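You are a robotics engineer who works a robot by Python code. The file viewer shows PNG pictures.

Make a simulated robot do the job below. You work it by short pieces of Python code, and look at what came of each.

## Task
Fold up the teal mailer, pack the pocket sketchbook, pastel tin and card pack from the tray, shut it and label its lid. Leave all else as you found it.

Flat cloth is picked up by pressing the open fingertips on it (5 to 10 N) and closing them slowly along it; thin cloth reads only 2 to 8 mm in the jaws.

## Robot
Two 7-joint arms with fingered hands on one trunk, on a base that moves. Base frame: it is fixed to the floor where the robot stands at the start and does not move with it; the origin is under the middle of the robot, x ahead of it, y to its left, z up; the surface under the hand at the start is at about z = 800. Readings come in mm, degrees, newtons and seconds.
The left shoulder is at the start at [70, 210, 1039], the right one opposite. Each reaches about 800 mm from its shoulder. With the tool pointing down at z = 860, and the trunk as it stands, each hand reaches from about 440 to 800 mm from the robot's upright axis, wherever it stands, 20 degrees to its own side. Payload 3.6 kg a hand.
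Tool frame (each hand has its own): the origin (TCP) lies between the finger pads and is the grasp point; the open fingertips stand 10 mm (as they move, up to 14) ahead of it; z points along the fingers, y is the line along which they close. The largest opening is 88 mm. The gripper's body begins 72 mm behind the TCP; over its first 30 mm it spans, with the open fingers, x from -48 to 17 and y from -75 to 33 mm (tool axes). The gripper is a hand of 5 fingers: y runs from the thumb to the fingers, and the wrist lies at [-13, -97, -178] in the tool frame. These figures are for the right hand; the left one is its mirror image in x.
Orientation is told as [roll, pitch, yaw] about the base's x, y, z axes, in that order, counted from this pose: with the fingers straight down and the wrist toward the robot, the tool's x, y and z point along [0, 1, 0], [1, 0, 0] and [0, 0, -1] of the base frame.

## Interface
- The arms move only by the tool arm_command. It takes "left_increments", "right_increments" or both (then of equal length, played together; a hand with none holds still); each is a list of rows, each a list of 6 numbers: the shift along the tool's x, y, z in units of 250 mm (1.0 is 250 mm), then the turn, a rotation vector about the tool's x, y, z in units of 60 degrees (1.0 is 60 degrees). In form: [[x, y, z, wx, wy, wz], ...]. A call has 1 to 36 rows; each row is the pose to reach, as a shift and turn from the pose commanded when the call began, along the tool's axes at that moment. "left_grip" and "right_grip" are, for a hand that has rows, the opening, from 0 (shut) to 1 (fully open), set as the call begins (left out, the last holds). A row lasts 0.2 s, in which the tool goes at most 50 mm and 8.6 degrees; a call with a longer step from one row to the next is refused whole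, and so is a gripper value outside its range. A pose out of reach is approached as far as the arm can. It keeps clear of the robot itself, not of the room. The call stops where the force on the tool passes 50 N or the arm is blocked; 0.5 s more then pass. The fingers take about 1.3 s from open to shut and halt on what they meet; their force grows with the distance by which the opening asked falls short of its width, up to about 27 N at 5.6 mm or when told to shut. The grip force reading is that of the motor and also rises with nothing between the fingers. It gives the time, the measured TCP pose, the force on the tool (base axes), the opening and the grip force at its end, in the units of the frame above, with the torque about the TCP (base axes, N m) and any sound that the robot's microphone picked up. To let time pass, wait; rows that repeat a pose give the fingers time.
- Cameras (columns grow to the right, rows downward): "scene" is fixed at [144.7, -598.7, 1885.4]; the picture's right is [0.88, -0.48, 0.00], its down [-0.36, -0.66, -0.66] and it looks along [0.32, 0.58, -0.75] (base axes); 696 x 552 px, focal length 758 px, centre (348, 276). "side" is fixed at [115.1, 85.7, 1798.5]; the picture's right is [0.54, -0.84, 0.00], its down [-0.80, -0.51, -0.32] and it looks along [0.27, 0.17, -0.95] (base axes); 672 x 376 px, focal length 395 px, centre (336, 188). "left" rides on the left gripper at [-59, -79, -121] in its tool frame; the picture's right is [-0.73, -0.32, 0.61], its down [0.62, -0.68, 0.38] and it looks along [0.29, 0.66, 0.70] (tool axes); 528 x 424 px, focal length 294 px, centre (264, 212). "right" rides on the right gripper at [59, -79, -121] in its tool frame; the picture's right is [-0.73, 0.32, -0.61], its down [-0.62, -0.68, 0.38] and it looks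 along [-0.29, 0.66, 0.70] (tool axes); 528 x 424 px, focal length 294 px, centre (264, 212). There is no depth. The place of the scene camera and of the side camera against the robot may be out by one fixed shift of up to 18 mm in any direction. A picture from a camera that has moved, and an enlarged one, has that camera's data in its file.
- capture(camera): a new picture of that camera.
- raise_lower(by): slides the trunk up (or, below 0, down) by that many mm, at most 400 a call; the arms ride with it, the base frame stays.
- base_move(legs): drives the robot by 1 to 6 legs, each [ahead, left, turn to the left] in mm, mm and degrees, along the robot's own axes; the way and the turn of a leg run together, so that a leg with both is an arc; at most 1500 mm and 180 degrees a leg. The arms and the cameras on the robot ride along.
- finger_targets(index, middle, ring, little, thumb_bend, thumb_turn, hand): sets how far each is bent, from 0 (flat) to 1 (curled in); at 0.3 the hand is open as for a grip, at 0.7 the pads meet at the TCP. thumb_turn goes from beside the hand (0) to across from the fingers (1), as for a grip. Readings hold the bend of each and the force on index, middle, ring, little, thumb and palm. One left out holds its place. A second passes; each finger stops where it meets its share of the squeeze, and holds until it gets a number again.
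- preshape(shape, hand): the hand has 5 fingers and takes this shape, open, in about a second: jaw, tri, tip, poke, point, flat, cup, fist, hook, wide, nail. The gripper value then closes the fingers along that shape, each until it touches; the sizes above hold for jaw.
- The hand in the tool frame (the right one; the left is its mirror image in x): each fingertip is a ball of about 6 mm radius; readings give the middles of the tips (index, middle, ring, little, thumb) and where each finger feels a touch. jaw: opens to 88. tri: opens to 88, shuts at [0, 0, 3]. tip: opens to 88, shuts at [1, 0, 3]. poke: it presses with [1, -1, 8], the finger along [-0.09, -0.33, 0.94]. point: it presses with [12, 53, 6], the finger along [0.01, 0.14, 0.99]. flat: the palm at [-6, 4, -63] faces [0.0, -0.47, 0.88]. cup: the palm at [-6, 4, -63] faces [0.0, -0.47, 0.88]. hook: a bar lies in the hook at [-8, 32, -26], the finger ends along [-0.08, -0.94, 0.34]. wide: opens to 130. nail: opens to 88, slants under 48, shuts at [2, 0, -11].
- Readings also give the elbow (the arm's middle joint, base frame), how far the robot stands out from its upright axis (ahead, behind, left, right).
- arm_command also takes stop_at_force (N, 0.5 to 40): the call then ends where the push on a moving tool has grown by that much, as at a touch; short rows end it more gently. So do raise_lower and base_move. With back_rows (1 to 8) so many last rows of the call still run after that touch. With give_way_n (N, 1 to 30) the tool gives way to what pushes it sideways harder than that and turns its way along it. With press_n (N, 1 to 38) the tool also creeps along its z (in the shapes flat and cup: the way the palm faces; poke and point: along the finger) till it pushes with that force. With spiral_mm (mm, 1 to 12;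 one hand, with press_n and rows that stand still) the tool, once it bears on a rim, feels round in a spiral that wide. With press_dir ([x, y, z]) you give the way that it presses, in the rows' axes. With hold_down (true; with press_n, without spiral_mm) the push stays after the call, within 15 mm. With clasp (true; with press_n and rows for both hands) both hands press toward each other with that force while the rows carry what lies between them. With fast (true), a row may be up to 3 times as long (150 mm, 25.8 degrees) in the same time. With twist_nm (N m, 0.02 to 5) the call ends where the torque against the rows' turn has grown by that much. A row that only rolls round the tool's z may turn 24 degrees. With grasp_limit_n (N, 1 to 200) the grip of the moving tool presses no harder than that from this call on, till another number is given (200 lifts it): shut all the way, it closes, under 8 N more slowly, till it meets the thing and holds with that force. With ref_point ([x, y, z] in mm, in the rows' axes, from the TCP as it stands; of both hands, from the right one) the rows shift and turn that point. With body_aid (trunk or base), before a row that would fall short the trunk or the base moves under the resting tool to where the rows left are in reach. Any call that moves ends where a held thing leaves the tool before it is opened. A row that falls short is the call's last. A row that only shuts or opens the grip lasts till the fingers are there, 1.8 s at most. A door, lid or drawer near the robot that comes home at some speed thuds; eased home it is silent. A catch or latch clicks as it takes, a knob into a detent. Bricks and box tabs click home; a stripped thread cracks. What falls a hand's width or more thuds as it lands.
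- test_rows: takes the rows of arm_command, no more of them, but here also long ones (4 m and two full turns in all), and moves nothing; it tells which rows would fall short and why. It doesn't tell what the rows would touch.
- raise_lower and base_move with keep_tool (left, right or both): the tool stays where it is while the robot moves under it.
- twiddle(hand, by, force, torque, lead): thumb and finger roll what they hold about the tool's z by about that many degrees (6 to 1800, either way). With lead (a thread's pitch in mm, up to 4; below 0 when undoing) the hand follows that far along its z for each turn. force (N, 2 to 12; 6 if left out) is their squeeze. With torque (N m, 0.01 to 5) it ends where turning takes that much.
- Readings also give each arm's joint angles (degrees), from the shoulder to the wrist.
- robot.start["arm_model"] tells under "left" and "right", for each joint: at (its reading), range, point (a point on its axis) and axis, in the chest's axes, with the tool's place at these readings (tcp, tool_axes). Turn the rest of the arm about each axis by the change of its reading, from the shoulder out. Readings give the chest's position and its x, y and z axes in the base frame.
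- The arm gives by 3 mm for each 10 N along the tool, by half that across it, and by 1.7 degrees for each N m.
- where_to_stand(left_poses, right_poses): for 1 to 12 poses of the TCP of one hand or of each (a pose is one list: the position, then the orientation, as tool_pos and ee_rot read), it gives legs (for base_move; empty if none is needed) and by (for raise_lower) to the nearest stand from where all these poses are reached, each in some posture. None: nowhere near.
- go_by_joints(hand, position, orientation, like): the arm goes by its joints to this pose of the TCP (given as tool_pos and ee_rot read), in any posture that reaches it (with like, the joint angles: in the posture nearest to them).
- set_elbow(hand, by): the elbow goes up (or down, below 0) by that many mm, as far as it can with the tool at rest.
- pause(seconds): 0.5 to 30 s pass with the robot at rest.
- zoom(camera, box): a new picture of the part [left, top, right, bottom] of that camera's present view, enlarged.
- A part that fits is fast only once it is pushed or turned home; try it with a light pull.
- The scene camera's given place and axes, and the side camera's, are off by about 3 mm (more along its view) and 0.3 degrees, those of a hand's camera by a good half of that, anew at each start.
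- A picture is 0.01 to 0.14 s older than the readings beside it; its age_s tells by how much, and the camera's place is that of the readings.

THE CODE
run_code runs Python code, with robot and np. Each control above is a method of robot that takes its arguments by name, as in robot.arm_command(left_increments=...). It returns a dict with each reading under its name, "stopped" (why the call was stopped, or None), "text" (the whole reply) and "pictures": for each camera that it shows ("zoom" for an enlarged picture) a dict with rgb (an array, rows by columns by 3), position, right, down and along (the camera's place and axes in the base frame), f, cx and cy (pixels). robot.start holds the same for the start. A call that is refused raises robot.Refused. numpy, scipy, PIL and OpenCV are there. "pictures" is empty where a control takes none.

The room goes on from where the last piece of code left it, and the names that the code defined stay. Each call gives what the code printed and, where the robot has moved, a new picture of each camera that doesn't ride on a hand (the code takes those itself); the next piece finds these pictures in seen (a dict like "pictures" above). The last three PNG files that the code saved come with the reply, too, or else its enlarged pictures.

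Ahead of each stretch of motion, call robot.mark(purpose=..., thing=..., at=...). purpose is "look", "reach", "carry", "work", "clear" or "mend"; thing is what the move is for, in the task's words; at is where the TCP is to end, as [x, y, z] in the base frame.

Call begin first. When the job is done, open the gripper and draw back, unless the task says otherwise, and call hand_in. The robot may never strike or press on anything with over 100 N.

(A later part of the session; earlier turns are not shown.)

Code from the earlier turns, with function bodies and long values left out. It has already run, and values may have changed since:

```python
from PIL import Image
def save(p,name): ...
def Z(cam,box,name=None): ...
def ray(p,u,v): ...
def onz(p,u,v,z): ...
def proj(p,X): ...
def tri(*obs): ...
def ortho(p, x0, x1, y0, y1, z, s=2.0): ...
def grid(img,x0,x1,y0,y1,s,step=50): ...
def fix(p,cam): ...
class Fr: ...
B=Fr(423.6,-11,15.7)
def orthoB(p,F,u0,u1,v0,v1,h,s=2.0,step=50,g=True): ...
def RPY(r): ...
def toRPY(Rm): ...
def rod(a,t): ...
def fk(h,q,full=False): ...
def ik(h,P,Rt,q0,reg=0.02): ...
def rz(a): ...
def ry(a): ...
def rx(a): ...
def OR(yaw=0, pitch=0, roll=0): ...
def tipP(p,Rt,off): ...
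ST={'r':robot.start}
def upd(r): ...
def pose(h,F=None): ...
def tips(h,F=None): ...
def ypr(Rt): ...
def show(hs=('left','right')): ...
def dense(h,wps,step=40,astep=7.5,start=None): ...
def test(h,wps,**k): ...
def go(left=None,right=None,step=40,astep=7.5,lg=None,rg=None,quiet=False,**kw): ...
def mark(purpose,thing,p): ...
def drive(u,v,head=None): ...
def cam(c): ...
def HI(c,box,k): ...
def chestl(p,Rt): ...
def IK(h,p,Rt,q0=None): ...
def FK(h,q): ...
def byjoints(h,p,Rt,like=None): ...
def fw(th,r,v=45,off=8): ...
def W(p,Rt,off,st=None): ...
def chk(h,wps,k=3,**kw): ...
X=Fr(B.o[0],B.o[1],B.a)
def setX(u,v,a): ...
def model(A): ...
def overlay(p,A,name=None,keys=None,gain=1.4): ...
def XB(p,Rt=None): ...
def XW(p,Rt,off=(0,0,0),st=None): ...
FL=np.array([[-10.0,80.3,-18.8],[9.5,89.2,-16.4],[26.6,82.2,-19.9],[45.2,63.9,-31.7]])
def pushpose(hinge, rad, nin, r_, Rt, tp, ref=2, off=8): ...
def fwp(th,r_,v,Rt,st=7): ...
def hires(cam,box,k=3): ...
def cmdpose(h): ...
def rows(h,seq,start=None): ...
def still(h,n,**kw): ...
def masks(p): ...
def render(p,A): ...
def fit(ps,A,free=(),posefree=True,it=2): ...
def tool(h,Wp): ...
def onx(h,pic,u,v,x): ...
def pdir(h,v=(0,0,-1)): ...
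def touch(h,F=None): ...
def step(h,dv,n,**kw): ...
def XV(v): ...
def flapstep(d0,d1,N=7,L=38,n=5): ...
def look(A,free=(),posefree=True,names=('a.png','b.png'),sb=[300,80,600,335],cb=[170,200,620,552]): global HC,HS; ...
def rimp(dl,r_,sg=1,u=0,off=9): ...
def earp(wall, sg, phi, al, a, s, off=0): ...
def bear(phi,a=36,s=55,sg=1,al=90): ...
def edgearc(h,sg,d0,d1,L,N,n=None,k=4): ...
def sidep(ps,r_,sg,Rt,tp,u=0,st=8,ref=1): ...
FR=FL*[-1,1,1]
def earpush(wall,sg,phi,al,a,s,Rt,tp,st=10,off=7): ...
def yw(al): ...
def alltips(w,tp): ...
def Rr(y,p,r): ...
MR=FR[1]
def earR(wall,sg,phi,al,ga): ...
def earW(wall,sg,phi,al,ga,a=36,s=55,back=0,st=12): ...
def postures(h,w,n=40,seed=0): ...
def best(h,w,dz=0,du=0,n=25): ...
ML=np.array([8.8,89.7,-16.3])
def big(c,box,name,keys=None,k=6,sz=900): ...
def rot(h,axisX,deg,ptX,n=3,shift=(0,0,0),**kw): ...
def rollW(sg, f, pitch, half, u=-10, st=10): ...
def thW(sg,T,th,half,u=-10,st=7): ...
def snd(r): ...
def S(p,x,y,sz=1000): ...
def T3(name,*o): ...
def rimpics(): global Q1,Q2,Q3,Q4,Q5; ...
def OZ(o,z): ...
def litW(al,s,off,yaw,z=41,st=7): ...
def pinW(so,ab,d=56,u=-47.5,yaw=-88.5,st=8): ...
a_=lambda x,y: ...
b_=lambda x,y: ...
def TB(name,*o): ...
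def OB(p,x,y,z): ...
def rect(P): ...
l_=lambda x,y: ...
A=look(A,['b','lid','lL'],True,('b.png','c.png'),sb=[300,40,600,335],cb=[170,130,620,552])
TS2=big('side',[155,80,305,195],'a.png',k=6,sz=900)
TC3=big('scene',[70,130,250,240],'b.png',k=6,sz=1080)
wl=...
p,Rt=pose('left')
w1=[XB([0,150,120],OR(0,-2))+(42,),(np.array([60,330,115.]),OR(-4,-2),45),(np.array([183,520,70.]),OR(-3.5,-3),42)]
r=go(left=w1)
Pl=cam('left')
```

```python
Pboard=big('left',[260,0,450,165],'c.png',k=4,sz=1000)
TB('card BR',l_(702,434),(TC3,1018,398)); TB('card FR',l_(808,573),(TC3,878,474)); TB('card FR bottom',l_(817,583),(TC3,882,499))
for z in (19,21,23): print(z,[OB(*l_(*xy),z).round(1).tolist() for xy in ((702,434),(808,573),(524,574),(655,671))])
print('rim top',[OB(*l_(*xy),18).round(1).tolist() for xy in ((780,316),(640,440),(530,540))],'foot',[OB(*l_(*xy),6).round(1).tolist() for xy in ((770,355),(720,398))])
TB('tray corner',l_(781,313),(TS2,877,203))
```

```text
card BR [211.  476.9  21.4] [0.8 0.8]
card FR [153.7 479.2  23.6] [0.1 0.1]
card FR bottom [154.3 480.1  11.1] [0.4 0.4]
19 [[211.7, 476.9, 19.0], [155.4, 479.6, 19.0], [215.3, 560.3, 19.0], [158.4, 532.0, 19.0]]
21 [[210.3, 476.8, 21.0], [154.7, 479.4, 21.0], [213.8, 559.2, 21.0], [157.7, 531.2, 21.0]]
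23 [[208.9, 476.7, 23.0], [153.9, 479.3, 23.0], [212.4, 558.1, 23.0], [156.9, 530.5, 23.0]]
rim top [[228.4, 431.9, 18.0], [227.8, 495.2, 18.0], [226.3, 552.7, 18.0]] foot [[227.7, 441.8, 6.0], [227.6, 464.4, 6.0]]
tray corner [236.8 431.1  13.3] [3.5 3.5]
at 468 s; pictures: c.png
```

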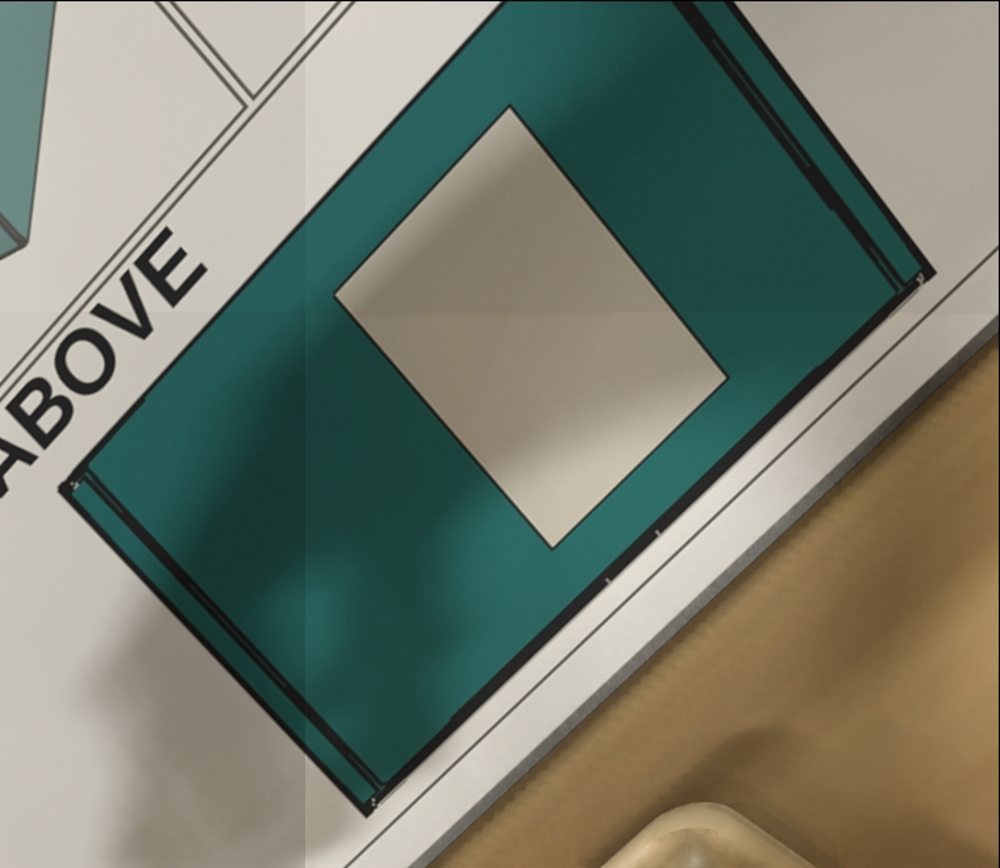

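```python
r=go(left=[(np.array([180.5,518,36.]),OR(-2.5,-2),18)],lg=0.495); print(tips('left').round(1))
tt=tips('left'); du=219.8-tt[:3,0].mean(); p,Rt=pose('left')
r=go(left=[(p+[du,0,-6],Rt,6),(np.array([p[0]+du,p[1],17.5]),Rt,5)],stop_at_force=5); print(tips('left').round(1),touch('left',B))
r=still('left',1,left_grip=0.2,grasp_limit_n=14); print(tips('left').round(1),touch('left',B),ST['r']['left_finger_force'])
big('scene',[150,130,290,240],'b.png',k=6,sz=900);
```

```text
t 469.5 stopped: None
left tcp [180.  517.7  35.5] ypr [-2.4 -2.   0. ] F [-0.4 -0.3 -0.1] gap 66.6 ff [0.0, 0.1, 0.0, 0.0, 0.0, 0.0] q [  86   55 -115   63   97  -25    7]
[[218.  511.1  32.5]
 [217.8 524.7  34.3]
 [219.1 538.6  36.4]
 [221.3 551.1  48.6]
 [141.  518.9  30.4]]
t 471.1 stopped: None
left tcp [181.7 518.2  17.4] ypr [-2.4 -2.   0. ] F [ 0.9  0.2 -0.2] gap 66.9 ff [0.0, 0.0, 0.0, 0.0, 0.0, 0.0] q [  83   53 -114   60   98  -24    5]
[[219.7 511.6  14.4]
 [219.5 525.2  16.2]
 [220.8 539.1  18.3]
 [223.  551.6  30.5]
 [142.7 519.4  12.3]] []
t 472.2 stopped: None
left tcp [181.5 518.3  17.3] ypr [-2.4 -2.   0. ] F [0.2 1.  0.9] gap 52.5 ff [6.7, 3.7, 2.2, 0.0, 13.5, 0.0] q [  83   53 -113   60   98  -24    4]
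[[212.8 512.   15.5]
 [213.2 527.3  15.5]
 [213.7 539.9  17.5]
 [211.5 552.7  28.6]
 [147.8 518.8  13.1]] [[209.2, 512.5, 15.3], [209.1, 527.5, 15.4], [209.5, 540.0, 18.0], None, [151.1, 518.4, 13.0]] 14.4
at 472 s; pictures: scene, side, b.png
```

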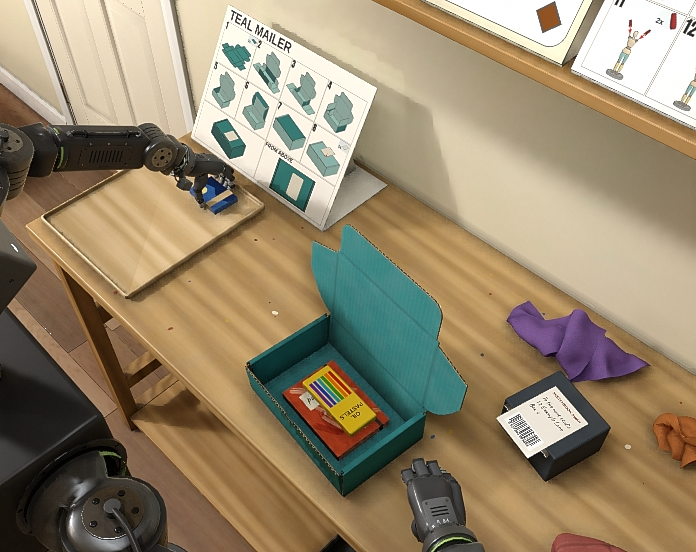

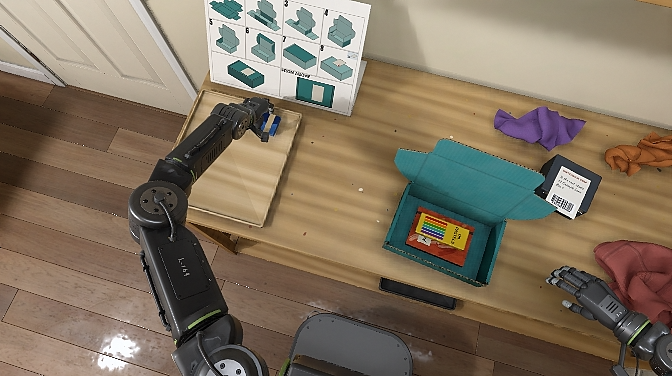

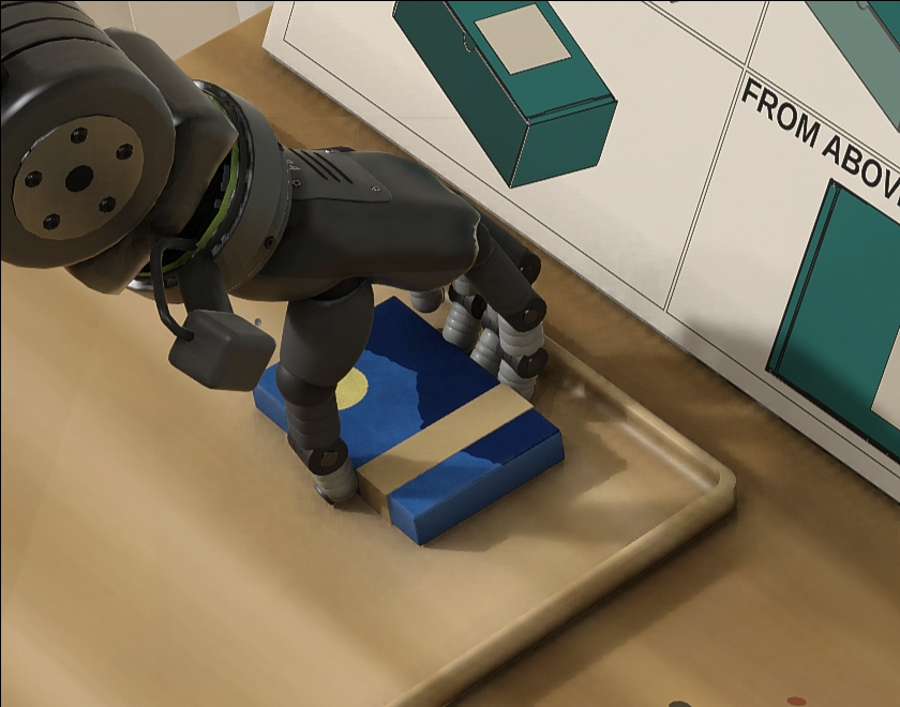

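```python
mark('carry','card pack',XB([14.5,-2,44]))
wl=[(np.array([180,518,45.]),OR(-2.4,-2),12),(np.array([120,430,90.]),OR(-3,-2),35),(np.array([35,260,120.]),OR(-5,-2),40),XB([10,70,120],OR(0,-2))+(40,),XB([14.5,-2,108],OR(0,-2))+(25,),XB([14.5,-2,55],OR(0,-2))+(18,)]
r=go(left=wl); snd(r); print(pose('left',X)[0].round(1),touch('left'))
if not r.get('stopped'):
    r=go(left=[XB([14.5,-2,38],OR(0,-2))+(4.5,)],stop_at_force=4); print(pose('left',X)[0].round(1),tips('left',X).round(1))
big('scene',[220,290,440,510],'b.png',k=3);
```

```text
t 478.4 stopped: None
left tcp [ 19.8 -17.7  54.8] ypr [-6.4 -1.9  0. ] F [ 0.5  0.4 -0.4] gap 53.3 ff [7.1, 3.9, 2.1, 0.1, 13.3, 0.0] q [  93    0 -116   98   47  -70  108]
SOUND: []
[13.  -1.6 54.8] [[39.7, -6.8, 52.3], [39.5, 7.5, 52.7], [39.5, 21.8, 55.8], None, [-18.0, -1.3, 51.1]]
t 480.0 stopped: stopped in row 4 (left hand): the force on the tool changed by as much as was asked; the commanded pose now lies on the row's line, as far along as the tool got
left tcp [ 21.  -18.6  42.7] ypr [-6.3 -1.9  0. ] F [0.2 0.4 0.7] gap 51.2 ff [6.8, 4.0, 2.4, 0.1, 13.3, 0.0] q [  92   -1 -118   96   46  -69  109]
[14.3 -2.4 42.7] [[ 44.1  -8.7  40.7]
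 [ 44.5   5.8  41.2]
 [ 45.3  21.6  43.1]
 [ 41.8  33.9  53.6]
 [-21.3  -2.2  39.6]]
at 480 s; pictures: scene, side, b.png
```

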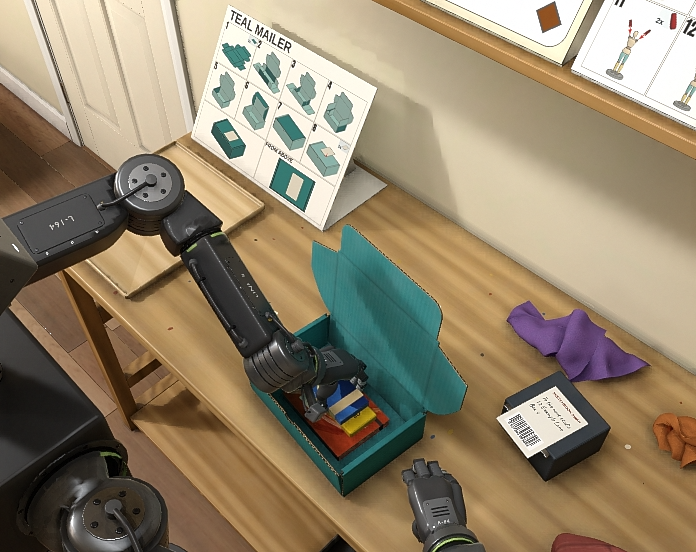

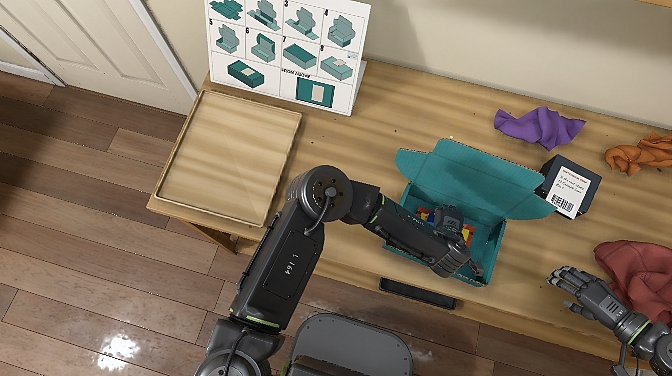

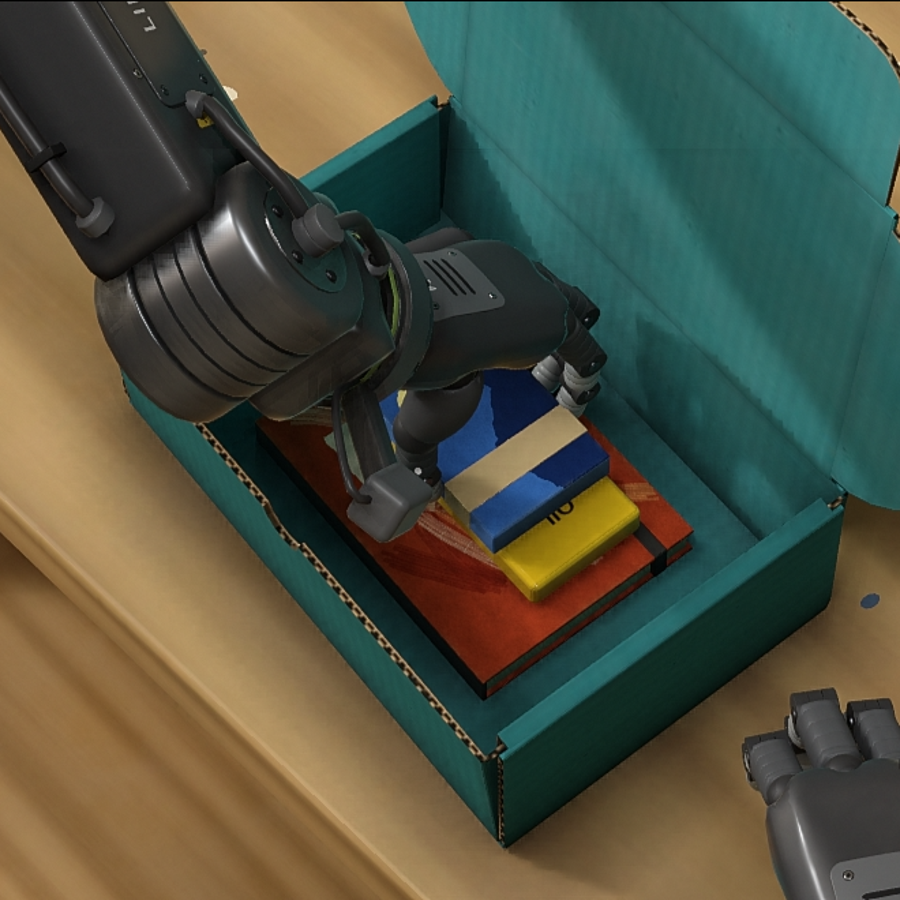

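```python
L0=np.array([85.5,75.5])
def flapP(sg,e,be,a,b,off=0):
    e,be=np.radians([e,be]); d=np.array([-np.cos(e),0,np.sin(e)]); n=np.array([-np.sin(e),0,-np.cos(e)]); ev=np.array([0,sg,0.])
    return np.array([L0[0],sg*113,L0[1]])+a*d+b*(np.cos(be)*ev+np.sin(be)*n)+off*(np.sin(be)*ev-np.cos(be)*n), np.sin(be)*ev-np.cos(be)*n
def flapW(sg,e,be,a=60,b=48,off=7.7,yaw=75,pitch=-28,st=8):
    p0,no=flapP(sg,e,be,a,b); Rt=OR(-sg*yaw,pitch); o=(FL if sg>0 else FR)[:3]@Rt.T
    d=-(o@no); wt=np.exp((d-d.max())/3); wt/=wt.sum(); p=p0-wt@o; pen=(-((p+o-p0)@no)).max()
    return XB(p+(pen+off)*no,Rt)+(st,)
def tuckP(e,ga,b,off=0,v=0):
    e_,f=np.radians([e,e-ga]); return np.array([L0[0]-156.5*np.cos(e_)-b*np.cos(f)+off*np.sin(f),v,L0[1]+156.5*np.sin(e_)+b*np.sin(f)+off*np.cos(f)])
def tuckW(e,ga,b=45,off=7.7,v=0,yaw=0,pitch=8,st=10): return XW(tuckP(e,ga,b,off,v),OR(yaw,pitch),MR,st=st)
KL=dict(f0=flapW(1,94,0,off=12),f1=flapW(1,90,92),f2=flapW(1,47,92),chock=XW([-35,107,86],OR(-75,-26),ML),press=XW([-40,20,125],OR(-70,0),ML))
KR=dict(f0=flapW(-1,94,0,off=12),f1=flapW(-1,90,92),f2=flapW(-1,47,92),t0=tuckW(42,0,v=20,pitch=15),t1=tuckW(40,100,v=20),t2=tuckW(21,100,b=40,v=20))
x,y,a=ST['r']['robot x, y, heading']; c=B.l([x,y,800]); print(c.round(1))
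for ub,vb,dz in ((-490,-15,0),(-520,-15,-60),(-540,-15,-100),(-530,-25,-140)):
    print('--',ub,vb,dz)
    for h,K in (('left',KL),('right',KR)):
        q=np.array([70,45,-85,70,135,-60,-80.]) 
        for n,w in K.items():
            if n=='t0': q=np.array([60,40,-60,125,20,-60,30.])
            q,e,a=IK(h,w[0]-[ub-c[0],vb-c[1],dz],w[1],q); print('  ',h[0],n,q.round().astype(int),round(e,1),round(a,1))
```

```text
[-453.4   82.3    0. ]
-- -490 -15 0
   l f0 [ 68  33 -73  35 143 -76 -98] 0.0 0.0
   l f1 [ 56  52 -69  78 139 -57 -86] 0.0 0.0
   l f2 [ 46  53 -64  79 137 -55 -91] 0.0 0.0
   l chock [ 41  60 -62  94 133 -48 -86] 0.0 0.0
   l press [ 61  54 -69 117  85 -60 -19] 0.0 0.0
   r f0 [ 57  55 -69  73 141 -52 -85] 0.0 0.0
   r f1 [ 48  65 -67  99 136 -36 -77] 0.0 0.0
   r f2 [ 37  65 -62 100 136 -33 -84] 0.0 0.0
   r t0 [ 120   11 -103  120   92  -79  114] 0.0 0.0
   r t1 [ 121    0 -118  125   77  -69  133] 0.0 0.0
   r t2 [ 116   -5 -124  125   70  -67  141] 0.0 0.0
-- -520 -15 -60
   l f0 [  81   27  -98   22  164  -81 -100] 1.6 0.6
   l f1 [ 75  52 -86  74 150 -57 -86] 0.0 0.0
   l f2 [ 63  54 -78  78 145 -55 -89] 0.0 0.0
   l chock [ 59  62 -75  93 139 -49 -82] 0.0 0.0
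   l press [ 83  53 -84 112  99 -57 -21] 0.0 0.0
   r f0 [ 66  53 -70  69 140 -56 -78] 0.0 0.0
   r f1 [ 60  64 -70  97 134 -41 -68] 0.0 0.0
   r f2 [ 49  65 -66 100 134 -37 -74] 0.0 0.0
   r t0 [ 127   13 -101  112  101  -80  102] 0.0 0.0
   r t1 [ 128    5 -115  121   87  -67  120] 0.0 0.0
   r t2 [ 125    0 -120  123   80  -64  128] 0.0 0.0
-- -540 -15 -100
   l f0 [ 85  26 -99  21 164 -81 -96] 7.1 2.6
   l f1 [ 81  49 -87  69 151 -61 -83] 0.0 0.0
   l f2 [ 70  52 -79  75 145 -58 -85] 0.0 0.0
   l chock [ 65  61 -76  91 140 -52 -78] 0.0 0.0
   l press [ 91  51 -87 107 106 -59 -24] 0.0 0.0
   r f0 [ 72  50 -71  64 139 -60 -75] 0.0 0.0
   r f1 [ 67  62 -71  94 133 -45 -63] 0.0 0.0
   r f2 [ 57  65 -68  98 133 -40 -68] 0.0 0.0
   r t0 [ 131   13 -102  105  106  -81   94] 0.0 0.0
   r t1 [ 132    7 -114  116   94  -67  111] 0.0 0.0
   r t2 [ 130    3 -119  119   88  -63  119] 0.0 0.0
-- -530 -25 -140
   l f0 [  90   31 -100   28  164  -81  -92] 4.4 1.8
   l f1 [ 86  52 -89  73 151 -62 -79] 0.0 0.0
   l f2 [ 75  57 -81  80 147 -59 -81] 0.0 0.0
   l chock [ 71  65 -78  95 141 -54 -74] 0.0 0.0
   l press [ 98  53 -88 108 112 -62 -23] 0.0 0.0
   r f0 [ 77  53 -73  70 138 -59 -69] 0.0 0.0
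   r f1 [ 73  64 -73  99 132 -45 -56] 0.0 0.0
   r f2 [ 64  67 -71 104 131 -39 -61] 0.0 0.0
   r t0 [ 138   10 -103  100  114  -81   90] 0.0 0.0
   r t1 [ 140    6 -113  114  103  -67  106] 0.0 0.0
   r t2 [ 137    2 -116  118   97  -63  115] 0.0 0.0
at 480 s; pictures: none, as the robot has not moved
```

```python
mark('clear','card pack',XB([10,-2,115]))
p,Rt=pose('left')
r=go(left=[(p+[0,0,0.5],Rt),(p+[0,0,3],Rt,1.3),XB([8,0,115],OR(0,-2))+(28,),XB([-15,130,130],OR(-35,-12))+(40,),XB([0,270,100],OR(-70,-28))+(40,)],lg=0.58,astep=8); snd(r)
fl=flapW(1,94.7,0,off=13); fr=flapW(-1,94.7,0,off=13)
mark('reach','teal mailer lid side flaps',fl[0])
leg=drive(-490,18,15.8); print(np.round(leg,1))
r=upd(robot.base_move(legs=[leg],keep_tool='both')); show()
r=upd(robot.preshape(shape='flat',hand='left')); r=upd(robot.preshape(shape='flat',hand='right'))
print(tips('left',X).round(),tips('right',X).round())
A.update(lL=0,lR=0,tuck=0); A=look(A,['b','lid','lL','lR'],True,('b.png','c.png'),sb=[300,40,600,335],cb=[170,130,620,552])
print([X.l(B.w(w[0])).round() for w in (fl,fr)])
```

```text
t 484.7 stopped: None
left tcp [ 36.2 254.2  99.4] ypr [-76.4 -28.2   0.2] F [-0.1  1.  -0.3] gap 74.8 ff [0.0, 0.0, 0.0, 0.0, 0.0, 0.0] q [  99   59 -130   98    4   35   68]
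SOUND: []
[-36.8 -64.2  -0.1]
t 487.0 stopped: None
left tcp [ 36.9 255.4  99.1] ypr [-76.5 -28.1   0.2] F [ 0.1 -0.5  0.4] gap 74.8 ff [0.0, 0.0, 0.0, 0.0, 0.1, 0.1] q [  97   58 -129   81    3   50   68]
right tcp [ -68.9 -248.5  147.5] ypr [ 55.3 -25.   -0. ] F [ 0.3 -0.8  0.6] gap 51.9 ff [0.1, 0.0, 0.0, 0.1, 0.0, 0.1] q [ 76  94 -94 120 141 -28 -70]
[[ 12. 210. 155.]
 [ 33. 208. 155.]
 [ 47. 221. 155.]
 [ 58. 246. 157.]
 [-24. 238. 156.]] [[ -28. -182.  195.]
 [  -8. -183.  193.]
 [   3. -198.  194.]
 [   8. -224.  197.]
 [ -76. -201.  201.]]
uva [  8.2 -15.1  -6. ] {'f': 85.0, 'lL': 0.7, 'bL': 90.0, 'iL': 180.0, 'sL': 90.0, 'fL': 90.0, 'b': 85.0, 'lid': 0.4, 'fR': 90.0, 'bR': 90.0, 'iR': 180.0, 'sR': 90.0, 'lR': 0.5, 'tuck': 0.0} 25254
[array([ 97., 223.,  80.]), array([  95., -224.,   80.])]
at 489 s; pictures: scene, side, b.png, c.png
```

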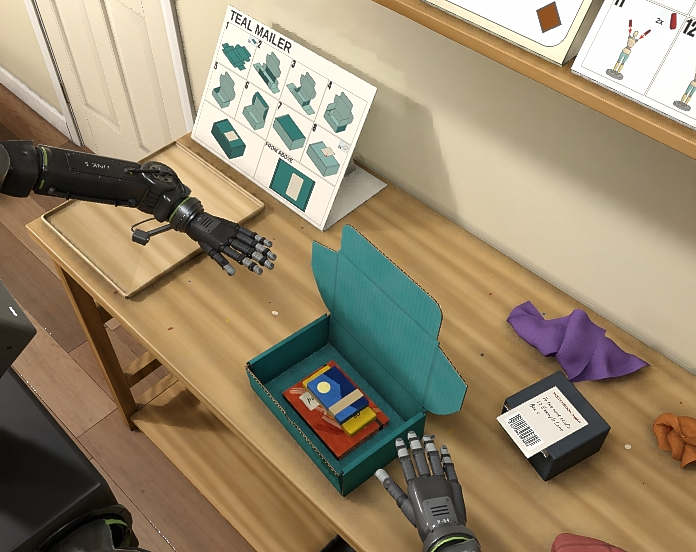

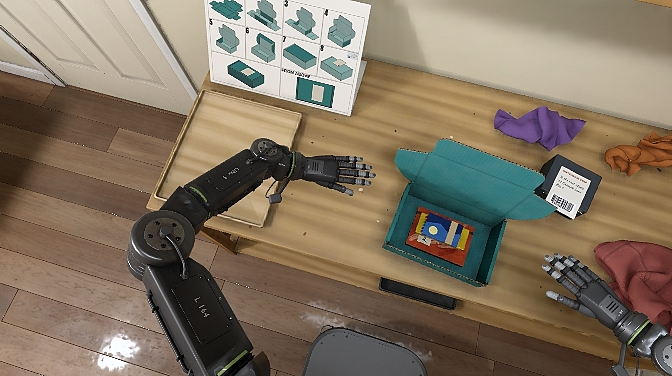

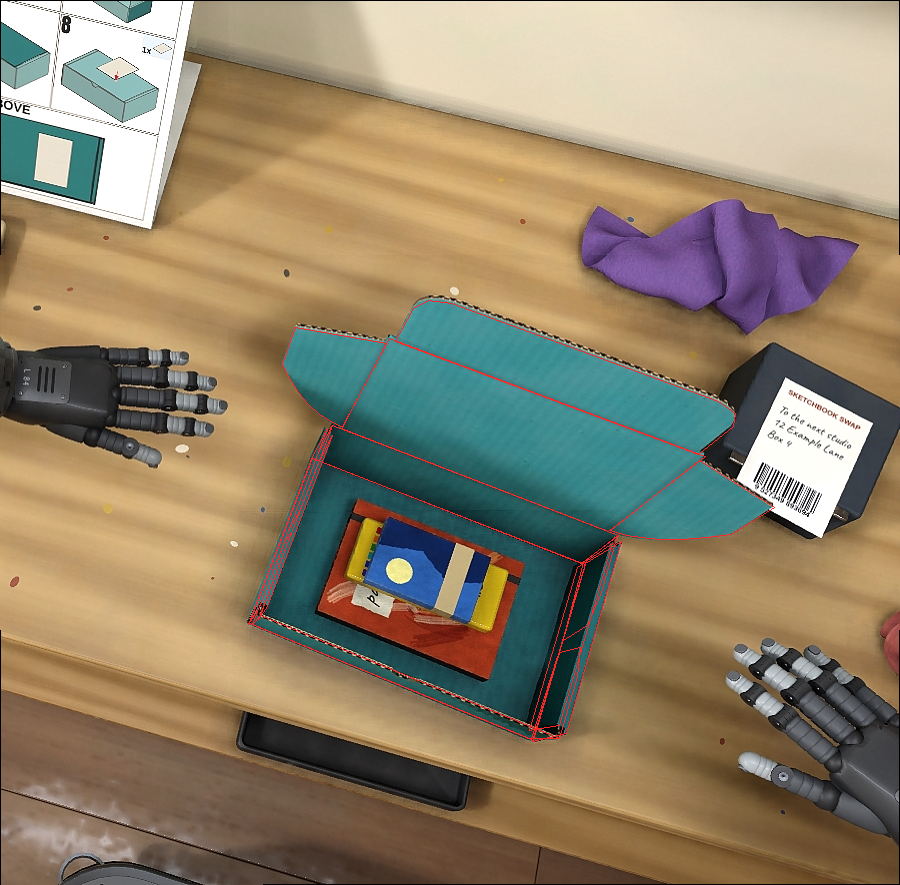

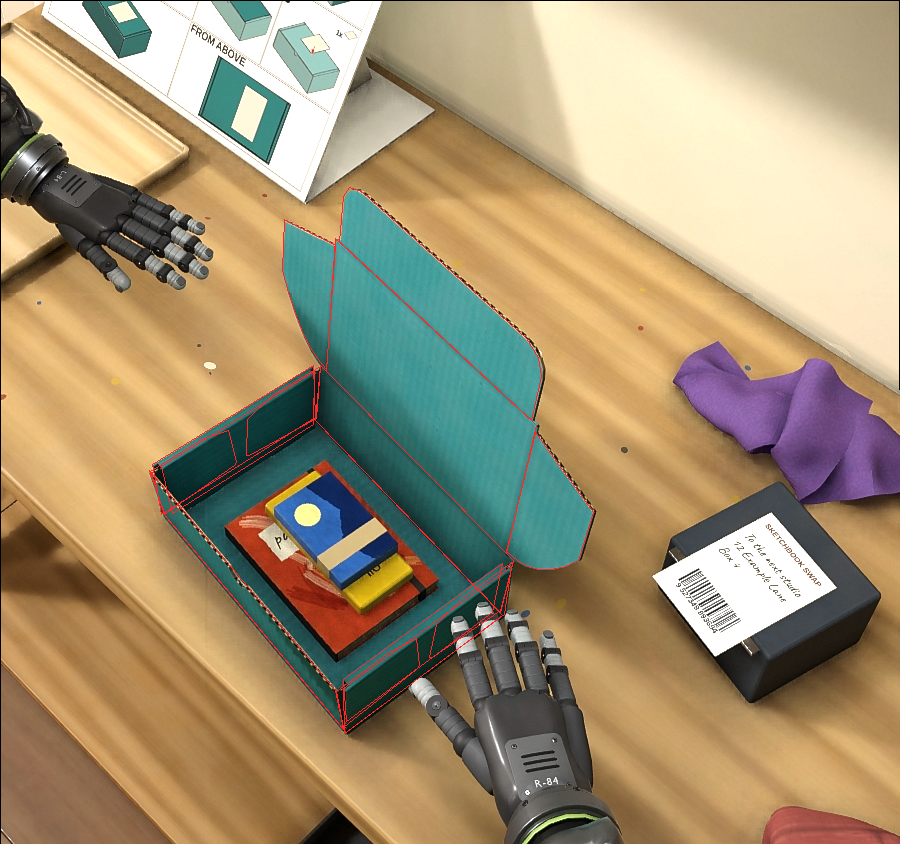

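```python
def shiftW(w,dX,st): return (w[0]+XV(dX),w[1],st)
wl=[shiftW(fl,[-10,42,0],35),shiftW(fl,[3,25,0],20),shiftW(fl,[0,0,0],13)]
wr=[shiftW(fr,[-45,-45,15],40),shiftW(fr,[3,-27,0],25),shiftW(fr,[0,0,0],13)]
bs=[(94.7,0),(93,12),(91,24),(90,36),(89,48),(89,60),(89,72),(89,83),(89,92)]
fL_=[flapW(1,e,b,st=11) for e,b in bs]; fR_=[flapW(-1,e,b,st=11) for e,b in bs]
test('left',wl+fL_); test('right',wr+fR_)
r=go(left=wl,right=wr); snd(r); print(tips('left',X).round(),tips('right',X).round())
big('side',[360,120,600,300],'a.png',k=3,sz=1100);
```

```text
left 22 every row is in reach
left fingertips at the last pose, as now bent (base frame): [[433.0, 102.0, 934.0], [454.0, 101.0, 934.0], [467.0, 116.0, 934.0], [476.0, 142.0, 936.0], [395.0, 127.0, 935.0]]
right 24 every row is in reach
right fingertips at the last pose, as now bent (base frame): [[476.0, -141.0, 929.0], [495.0, -134.0, 927.0], [512.0, -144.0, 928.0], [528.0, -165.0, 929.0], [442.0, -177.0, 932.0]]
t 492.3 stopped: None
left tcp [128.2 197.   79.6] ypr [-81.2 -28.   -0.1] F [ 0.1  0.2 -0.2] gap 80.5 ff [0.4, 0.1, 0.1, 0.0, 0.1, 0.0] q [  84   33 -120   45    5   64   71]
right tcp [  80.  -247.    77.8] ypr [ 68.8 -27.9   0. ] F [ 0.9 -1.1  0. ] gap 0.0 ff [0.1, 0.0, 0.1, 0.0, 0.0, 0.1] q [ 57  57 -68  69 144 -56 -88]
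SOUND: []
[[103. 162. 136.]
 [124. 157. 135.]
 [139. 169. 135.]
 [153. 193. 137.]
 [ 70. 192. 138.]] [[ 102. -160.  133.]
 [ 123. -157.  135.]
 [ 139. -170.  133.]
 [ 151. -195.  134.]
 [  69. -192.  136.]]
at 492 s; pictures: scene, side, a.png
```

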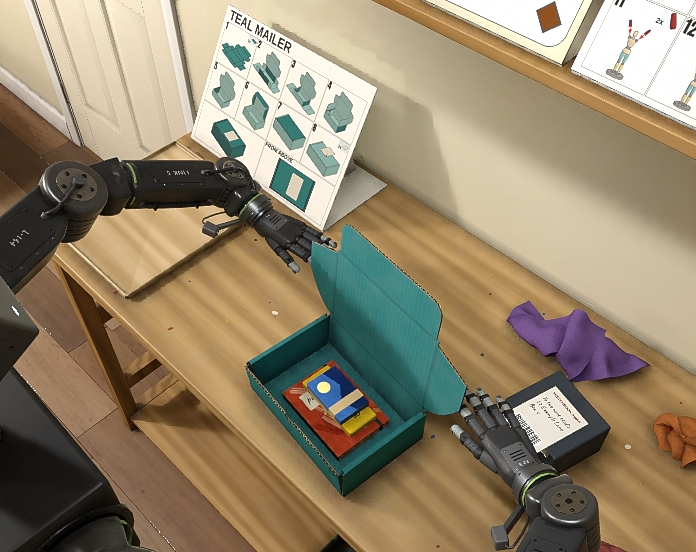

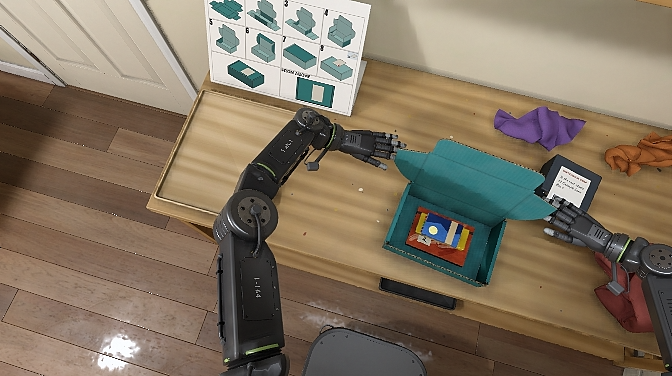

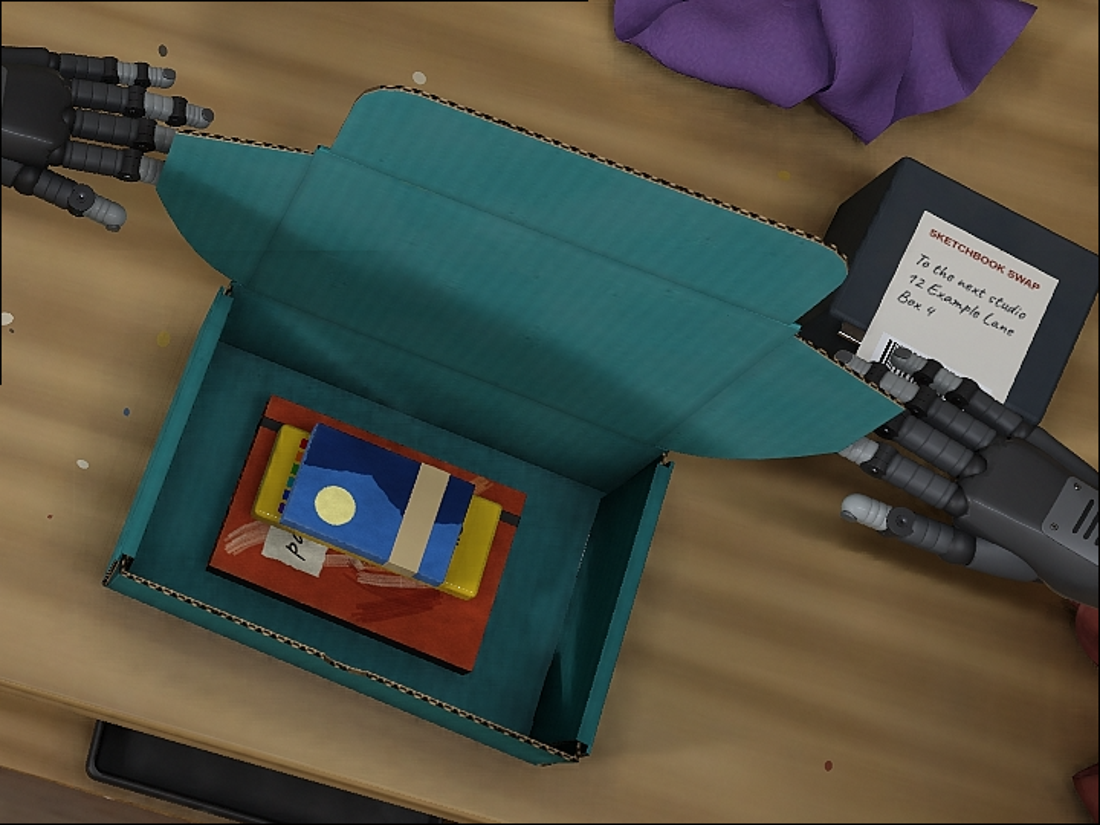

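```python
mark('work','teal mailer left lid flap',fL_[-1][0])
r=go(left=fL_); snd(r); print(tips('left',X).round(),touch('left'))
A.update(lL=90,lid=10); A=look(A,['lid','lL','lR'],True,('b.png','c.png'),sb=[300,40,600,335],cb=[170,130,620,552])
```

```text
t 496.0 stopped: None
left tcp [ 39.2 166.8  78.6] ypr [-81.  -28.1  -0.2] F [0.1 1.4 0.6] gap 0.1 ff [1.3, 0.0, 0.0, 0.0, 0.4, 0.1] q [  90   49 -122   83    1   43   70]
SOUND: []
[[ 19. 123. 134.]
 [ 39. 118. 135.]
 [ 54. 130. 134.]
 [ 68. 154. 136.]
 [-15. 152. 137.]] [[9.6, 133.5, 138.7], None, None, None, [-7.1, 182.2, 139.6]]
uva [-31.1 -28.5  10.9] {'f': 85.0, 'lL': 106.4, 'bL': 90.0, 'iL': 180.0, 'sL': 90.0, 'fL': 90.0, 'b': 85.0, 'lid': 3.4, 'fR': 90.0, 'bR': 90.0, 'iR': 180.0, 'sR': 90.0, 'lR': 2.3, 'tuck': 0.0} 34092
at 496 s; pictures: scene, side, b.png, c.png
```

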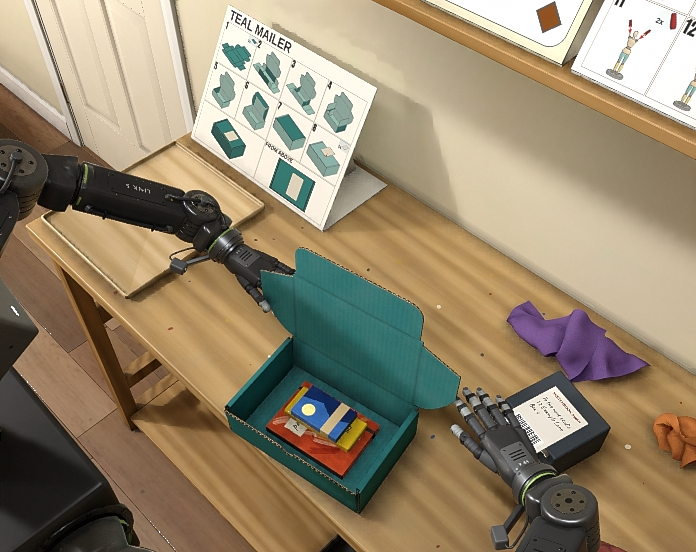

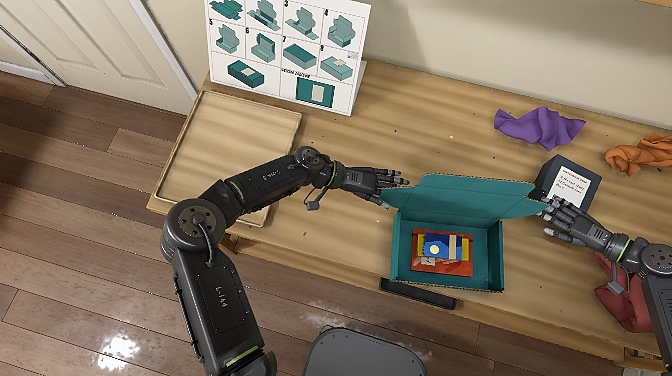

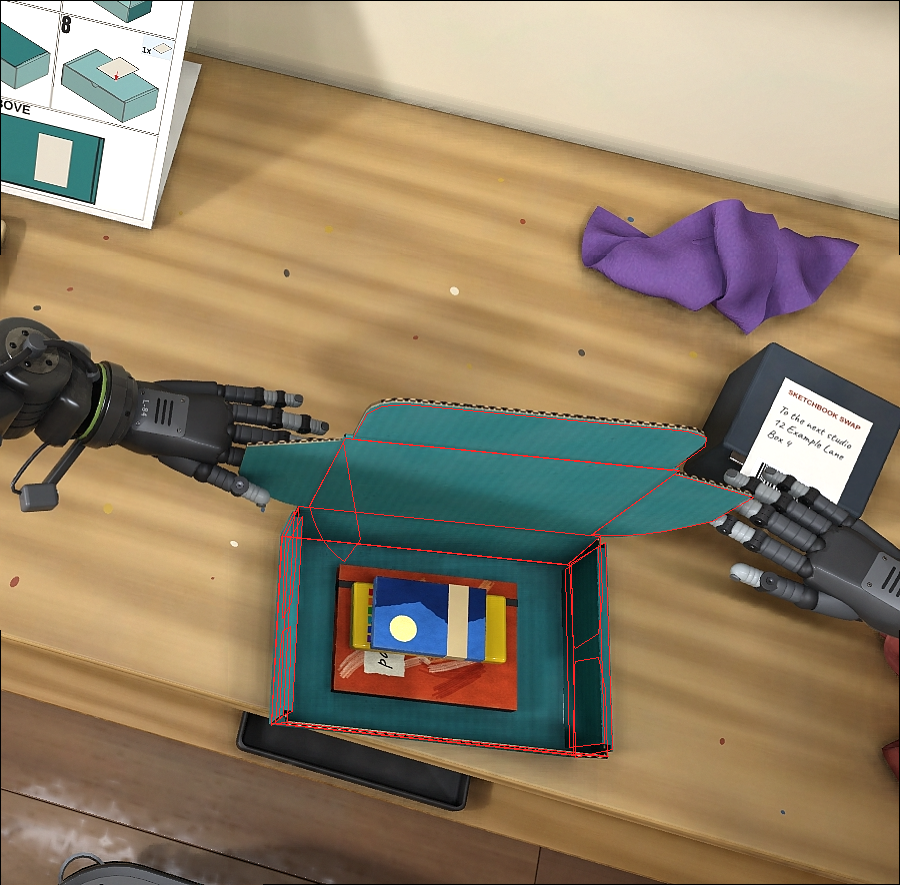

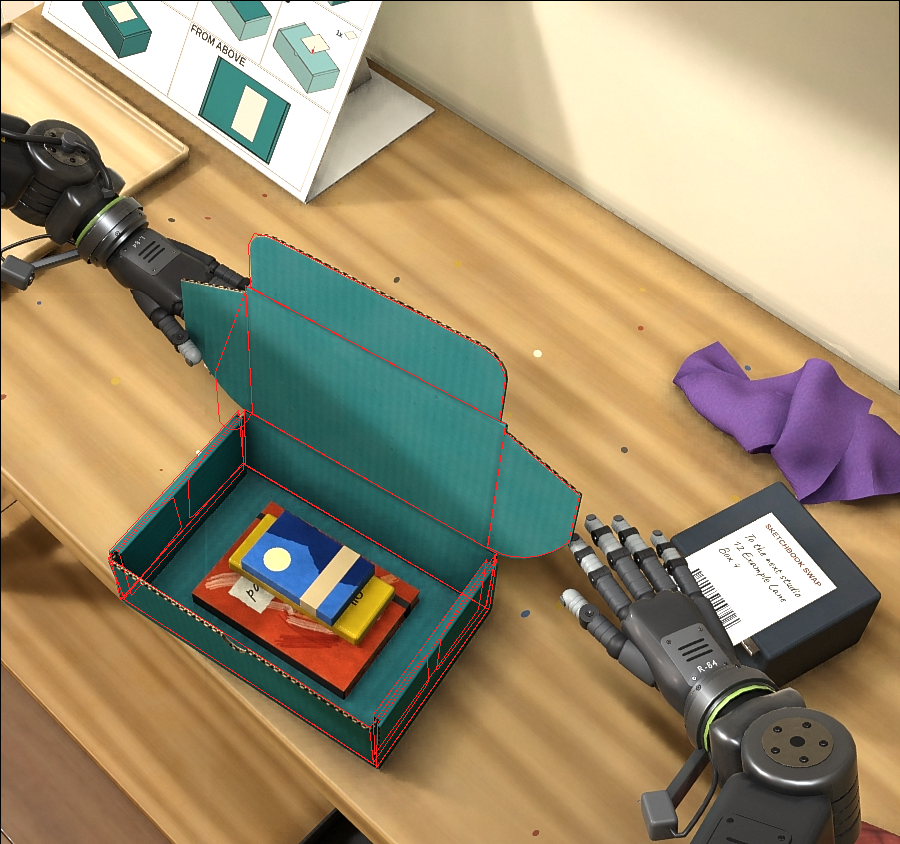

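```python
A.update(lL=12); A=look(A,['lid','lL','lR','b'],True,('b.png','c.png'),sb=[300,40,600,335],cb=[170,130,620,552])
print(tips('left',X).round(),touch('left'),tips('right',X).round())
p,Rt=pose('right')
wr=[(p+XV([0,-22,5]),Rt,15),(p+XV([-70,-25,25]),Rt,35),XB([-25,-200,125],OR(80,-22))+(35,)]
wr2=[XB([-25,-122,105],OR(90,-8))+(30,),XB([-25,-121,48],OR(90,-8))+(19,)]
test('right',wr+wr2); chk('right',wr+wr2)
```

```text
uva [-31.1 -28.2  10.6] {'f': 85.0, 'lL': 3.9, 'bL': 90.0, 'iL': 180.0, 'sL': 90.0, 'fL': 90.0, 'b': 84.7, 'lid': 3.7, 'fR': 90.0, 'bR': 90.0, 'iR': 180.0, 'sR': 90.0, 'lR': 2.0, 'tuck': 0.0} 26093
[[ 94. 118. 134.]
 [112. 108. 135.]
 [130. 115. 134.]
 [150. 134. 136.]
 [ 70. 156. 137.]] [[88.5, 130.8, 138.7], None, None, None, [86.5, 182.2, 139.6]] [[  94. -177.  135.]
 [ 114. -180.  135.]
 [ 126. -197.  134.]
 [ 130. -224.  134.]
 [  52. -198.  136.]]
right 16 every row is in reach
right fingertips at the last pose, as now bent (base frame): [[389.0, -99.0, 882.0], [403.0, -84.0, 879.0], [422.0, -82.0, 881.0], [448.0, -92.0, 889.0], [384.0, -143.0, 896.0]]
[  82. -257.   80.] [ 55.  55. -62.  65. 140. -60. -88.] 0.0
[  39. -279.   96.] [ 47.  64. -56.  77. 141. -59. -86.] 0.0
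[  -1. -257.  114.] [ 49.  67. -56.  85. 137. -65. -84.] 0.0
[ -24. -204.  118.] [ 59.  63. -65.  91. 129. -70. -79.] 0.0
[ -33. -152.   91.] [ 66.  56. -75.  96. 119. -67. -72.] 0.0
[ -33. -152.   48.] [ 63.  54. -79.  93. 118. -64. -77.] 0.0
at 496 s; pictures: scene, side, b.png, c.png
```

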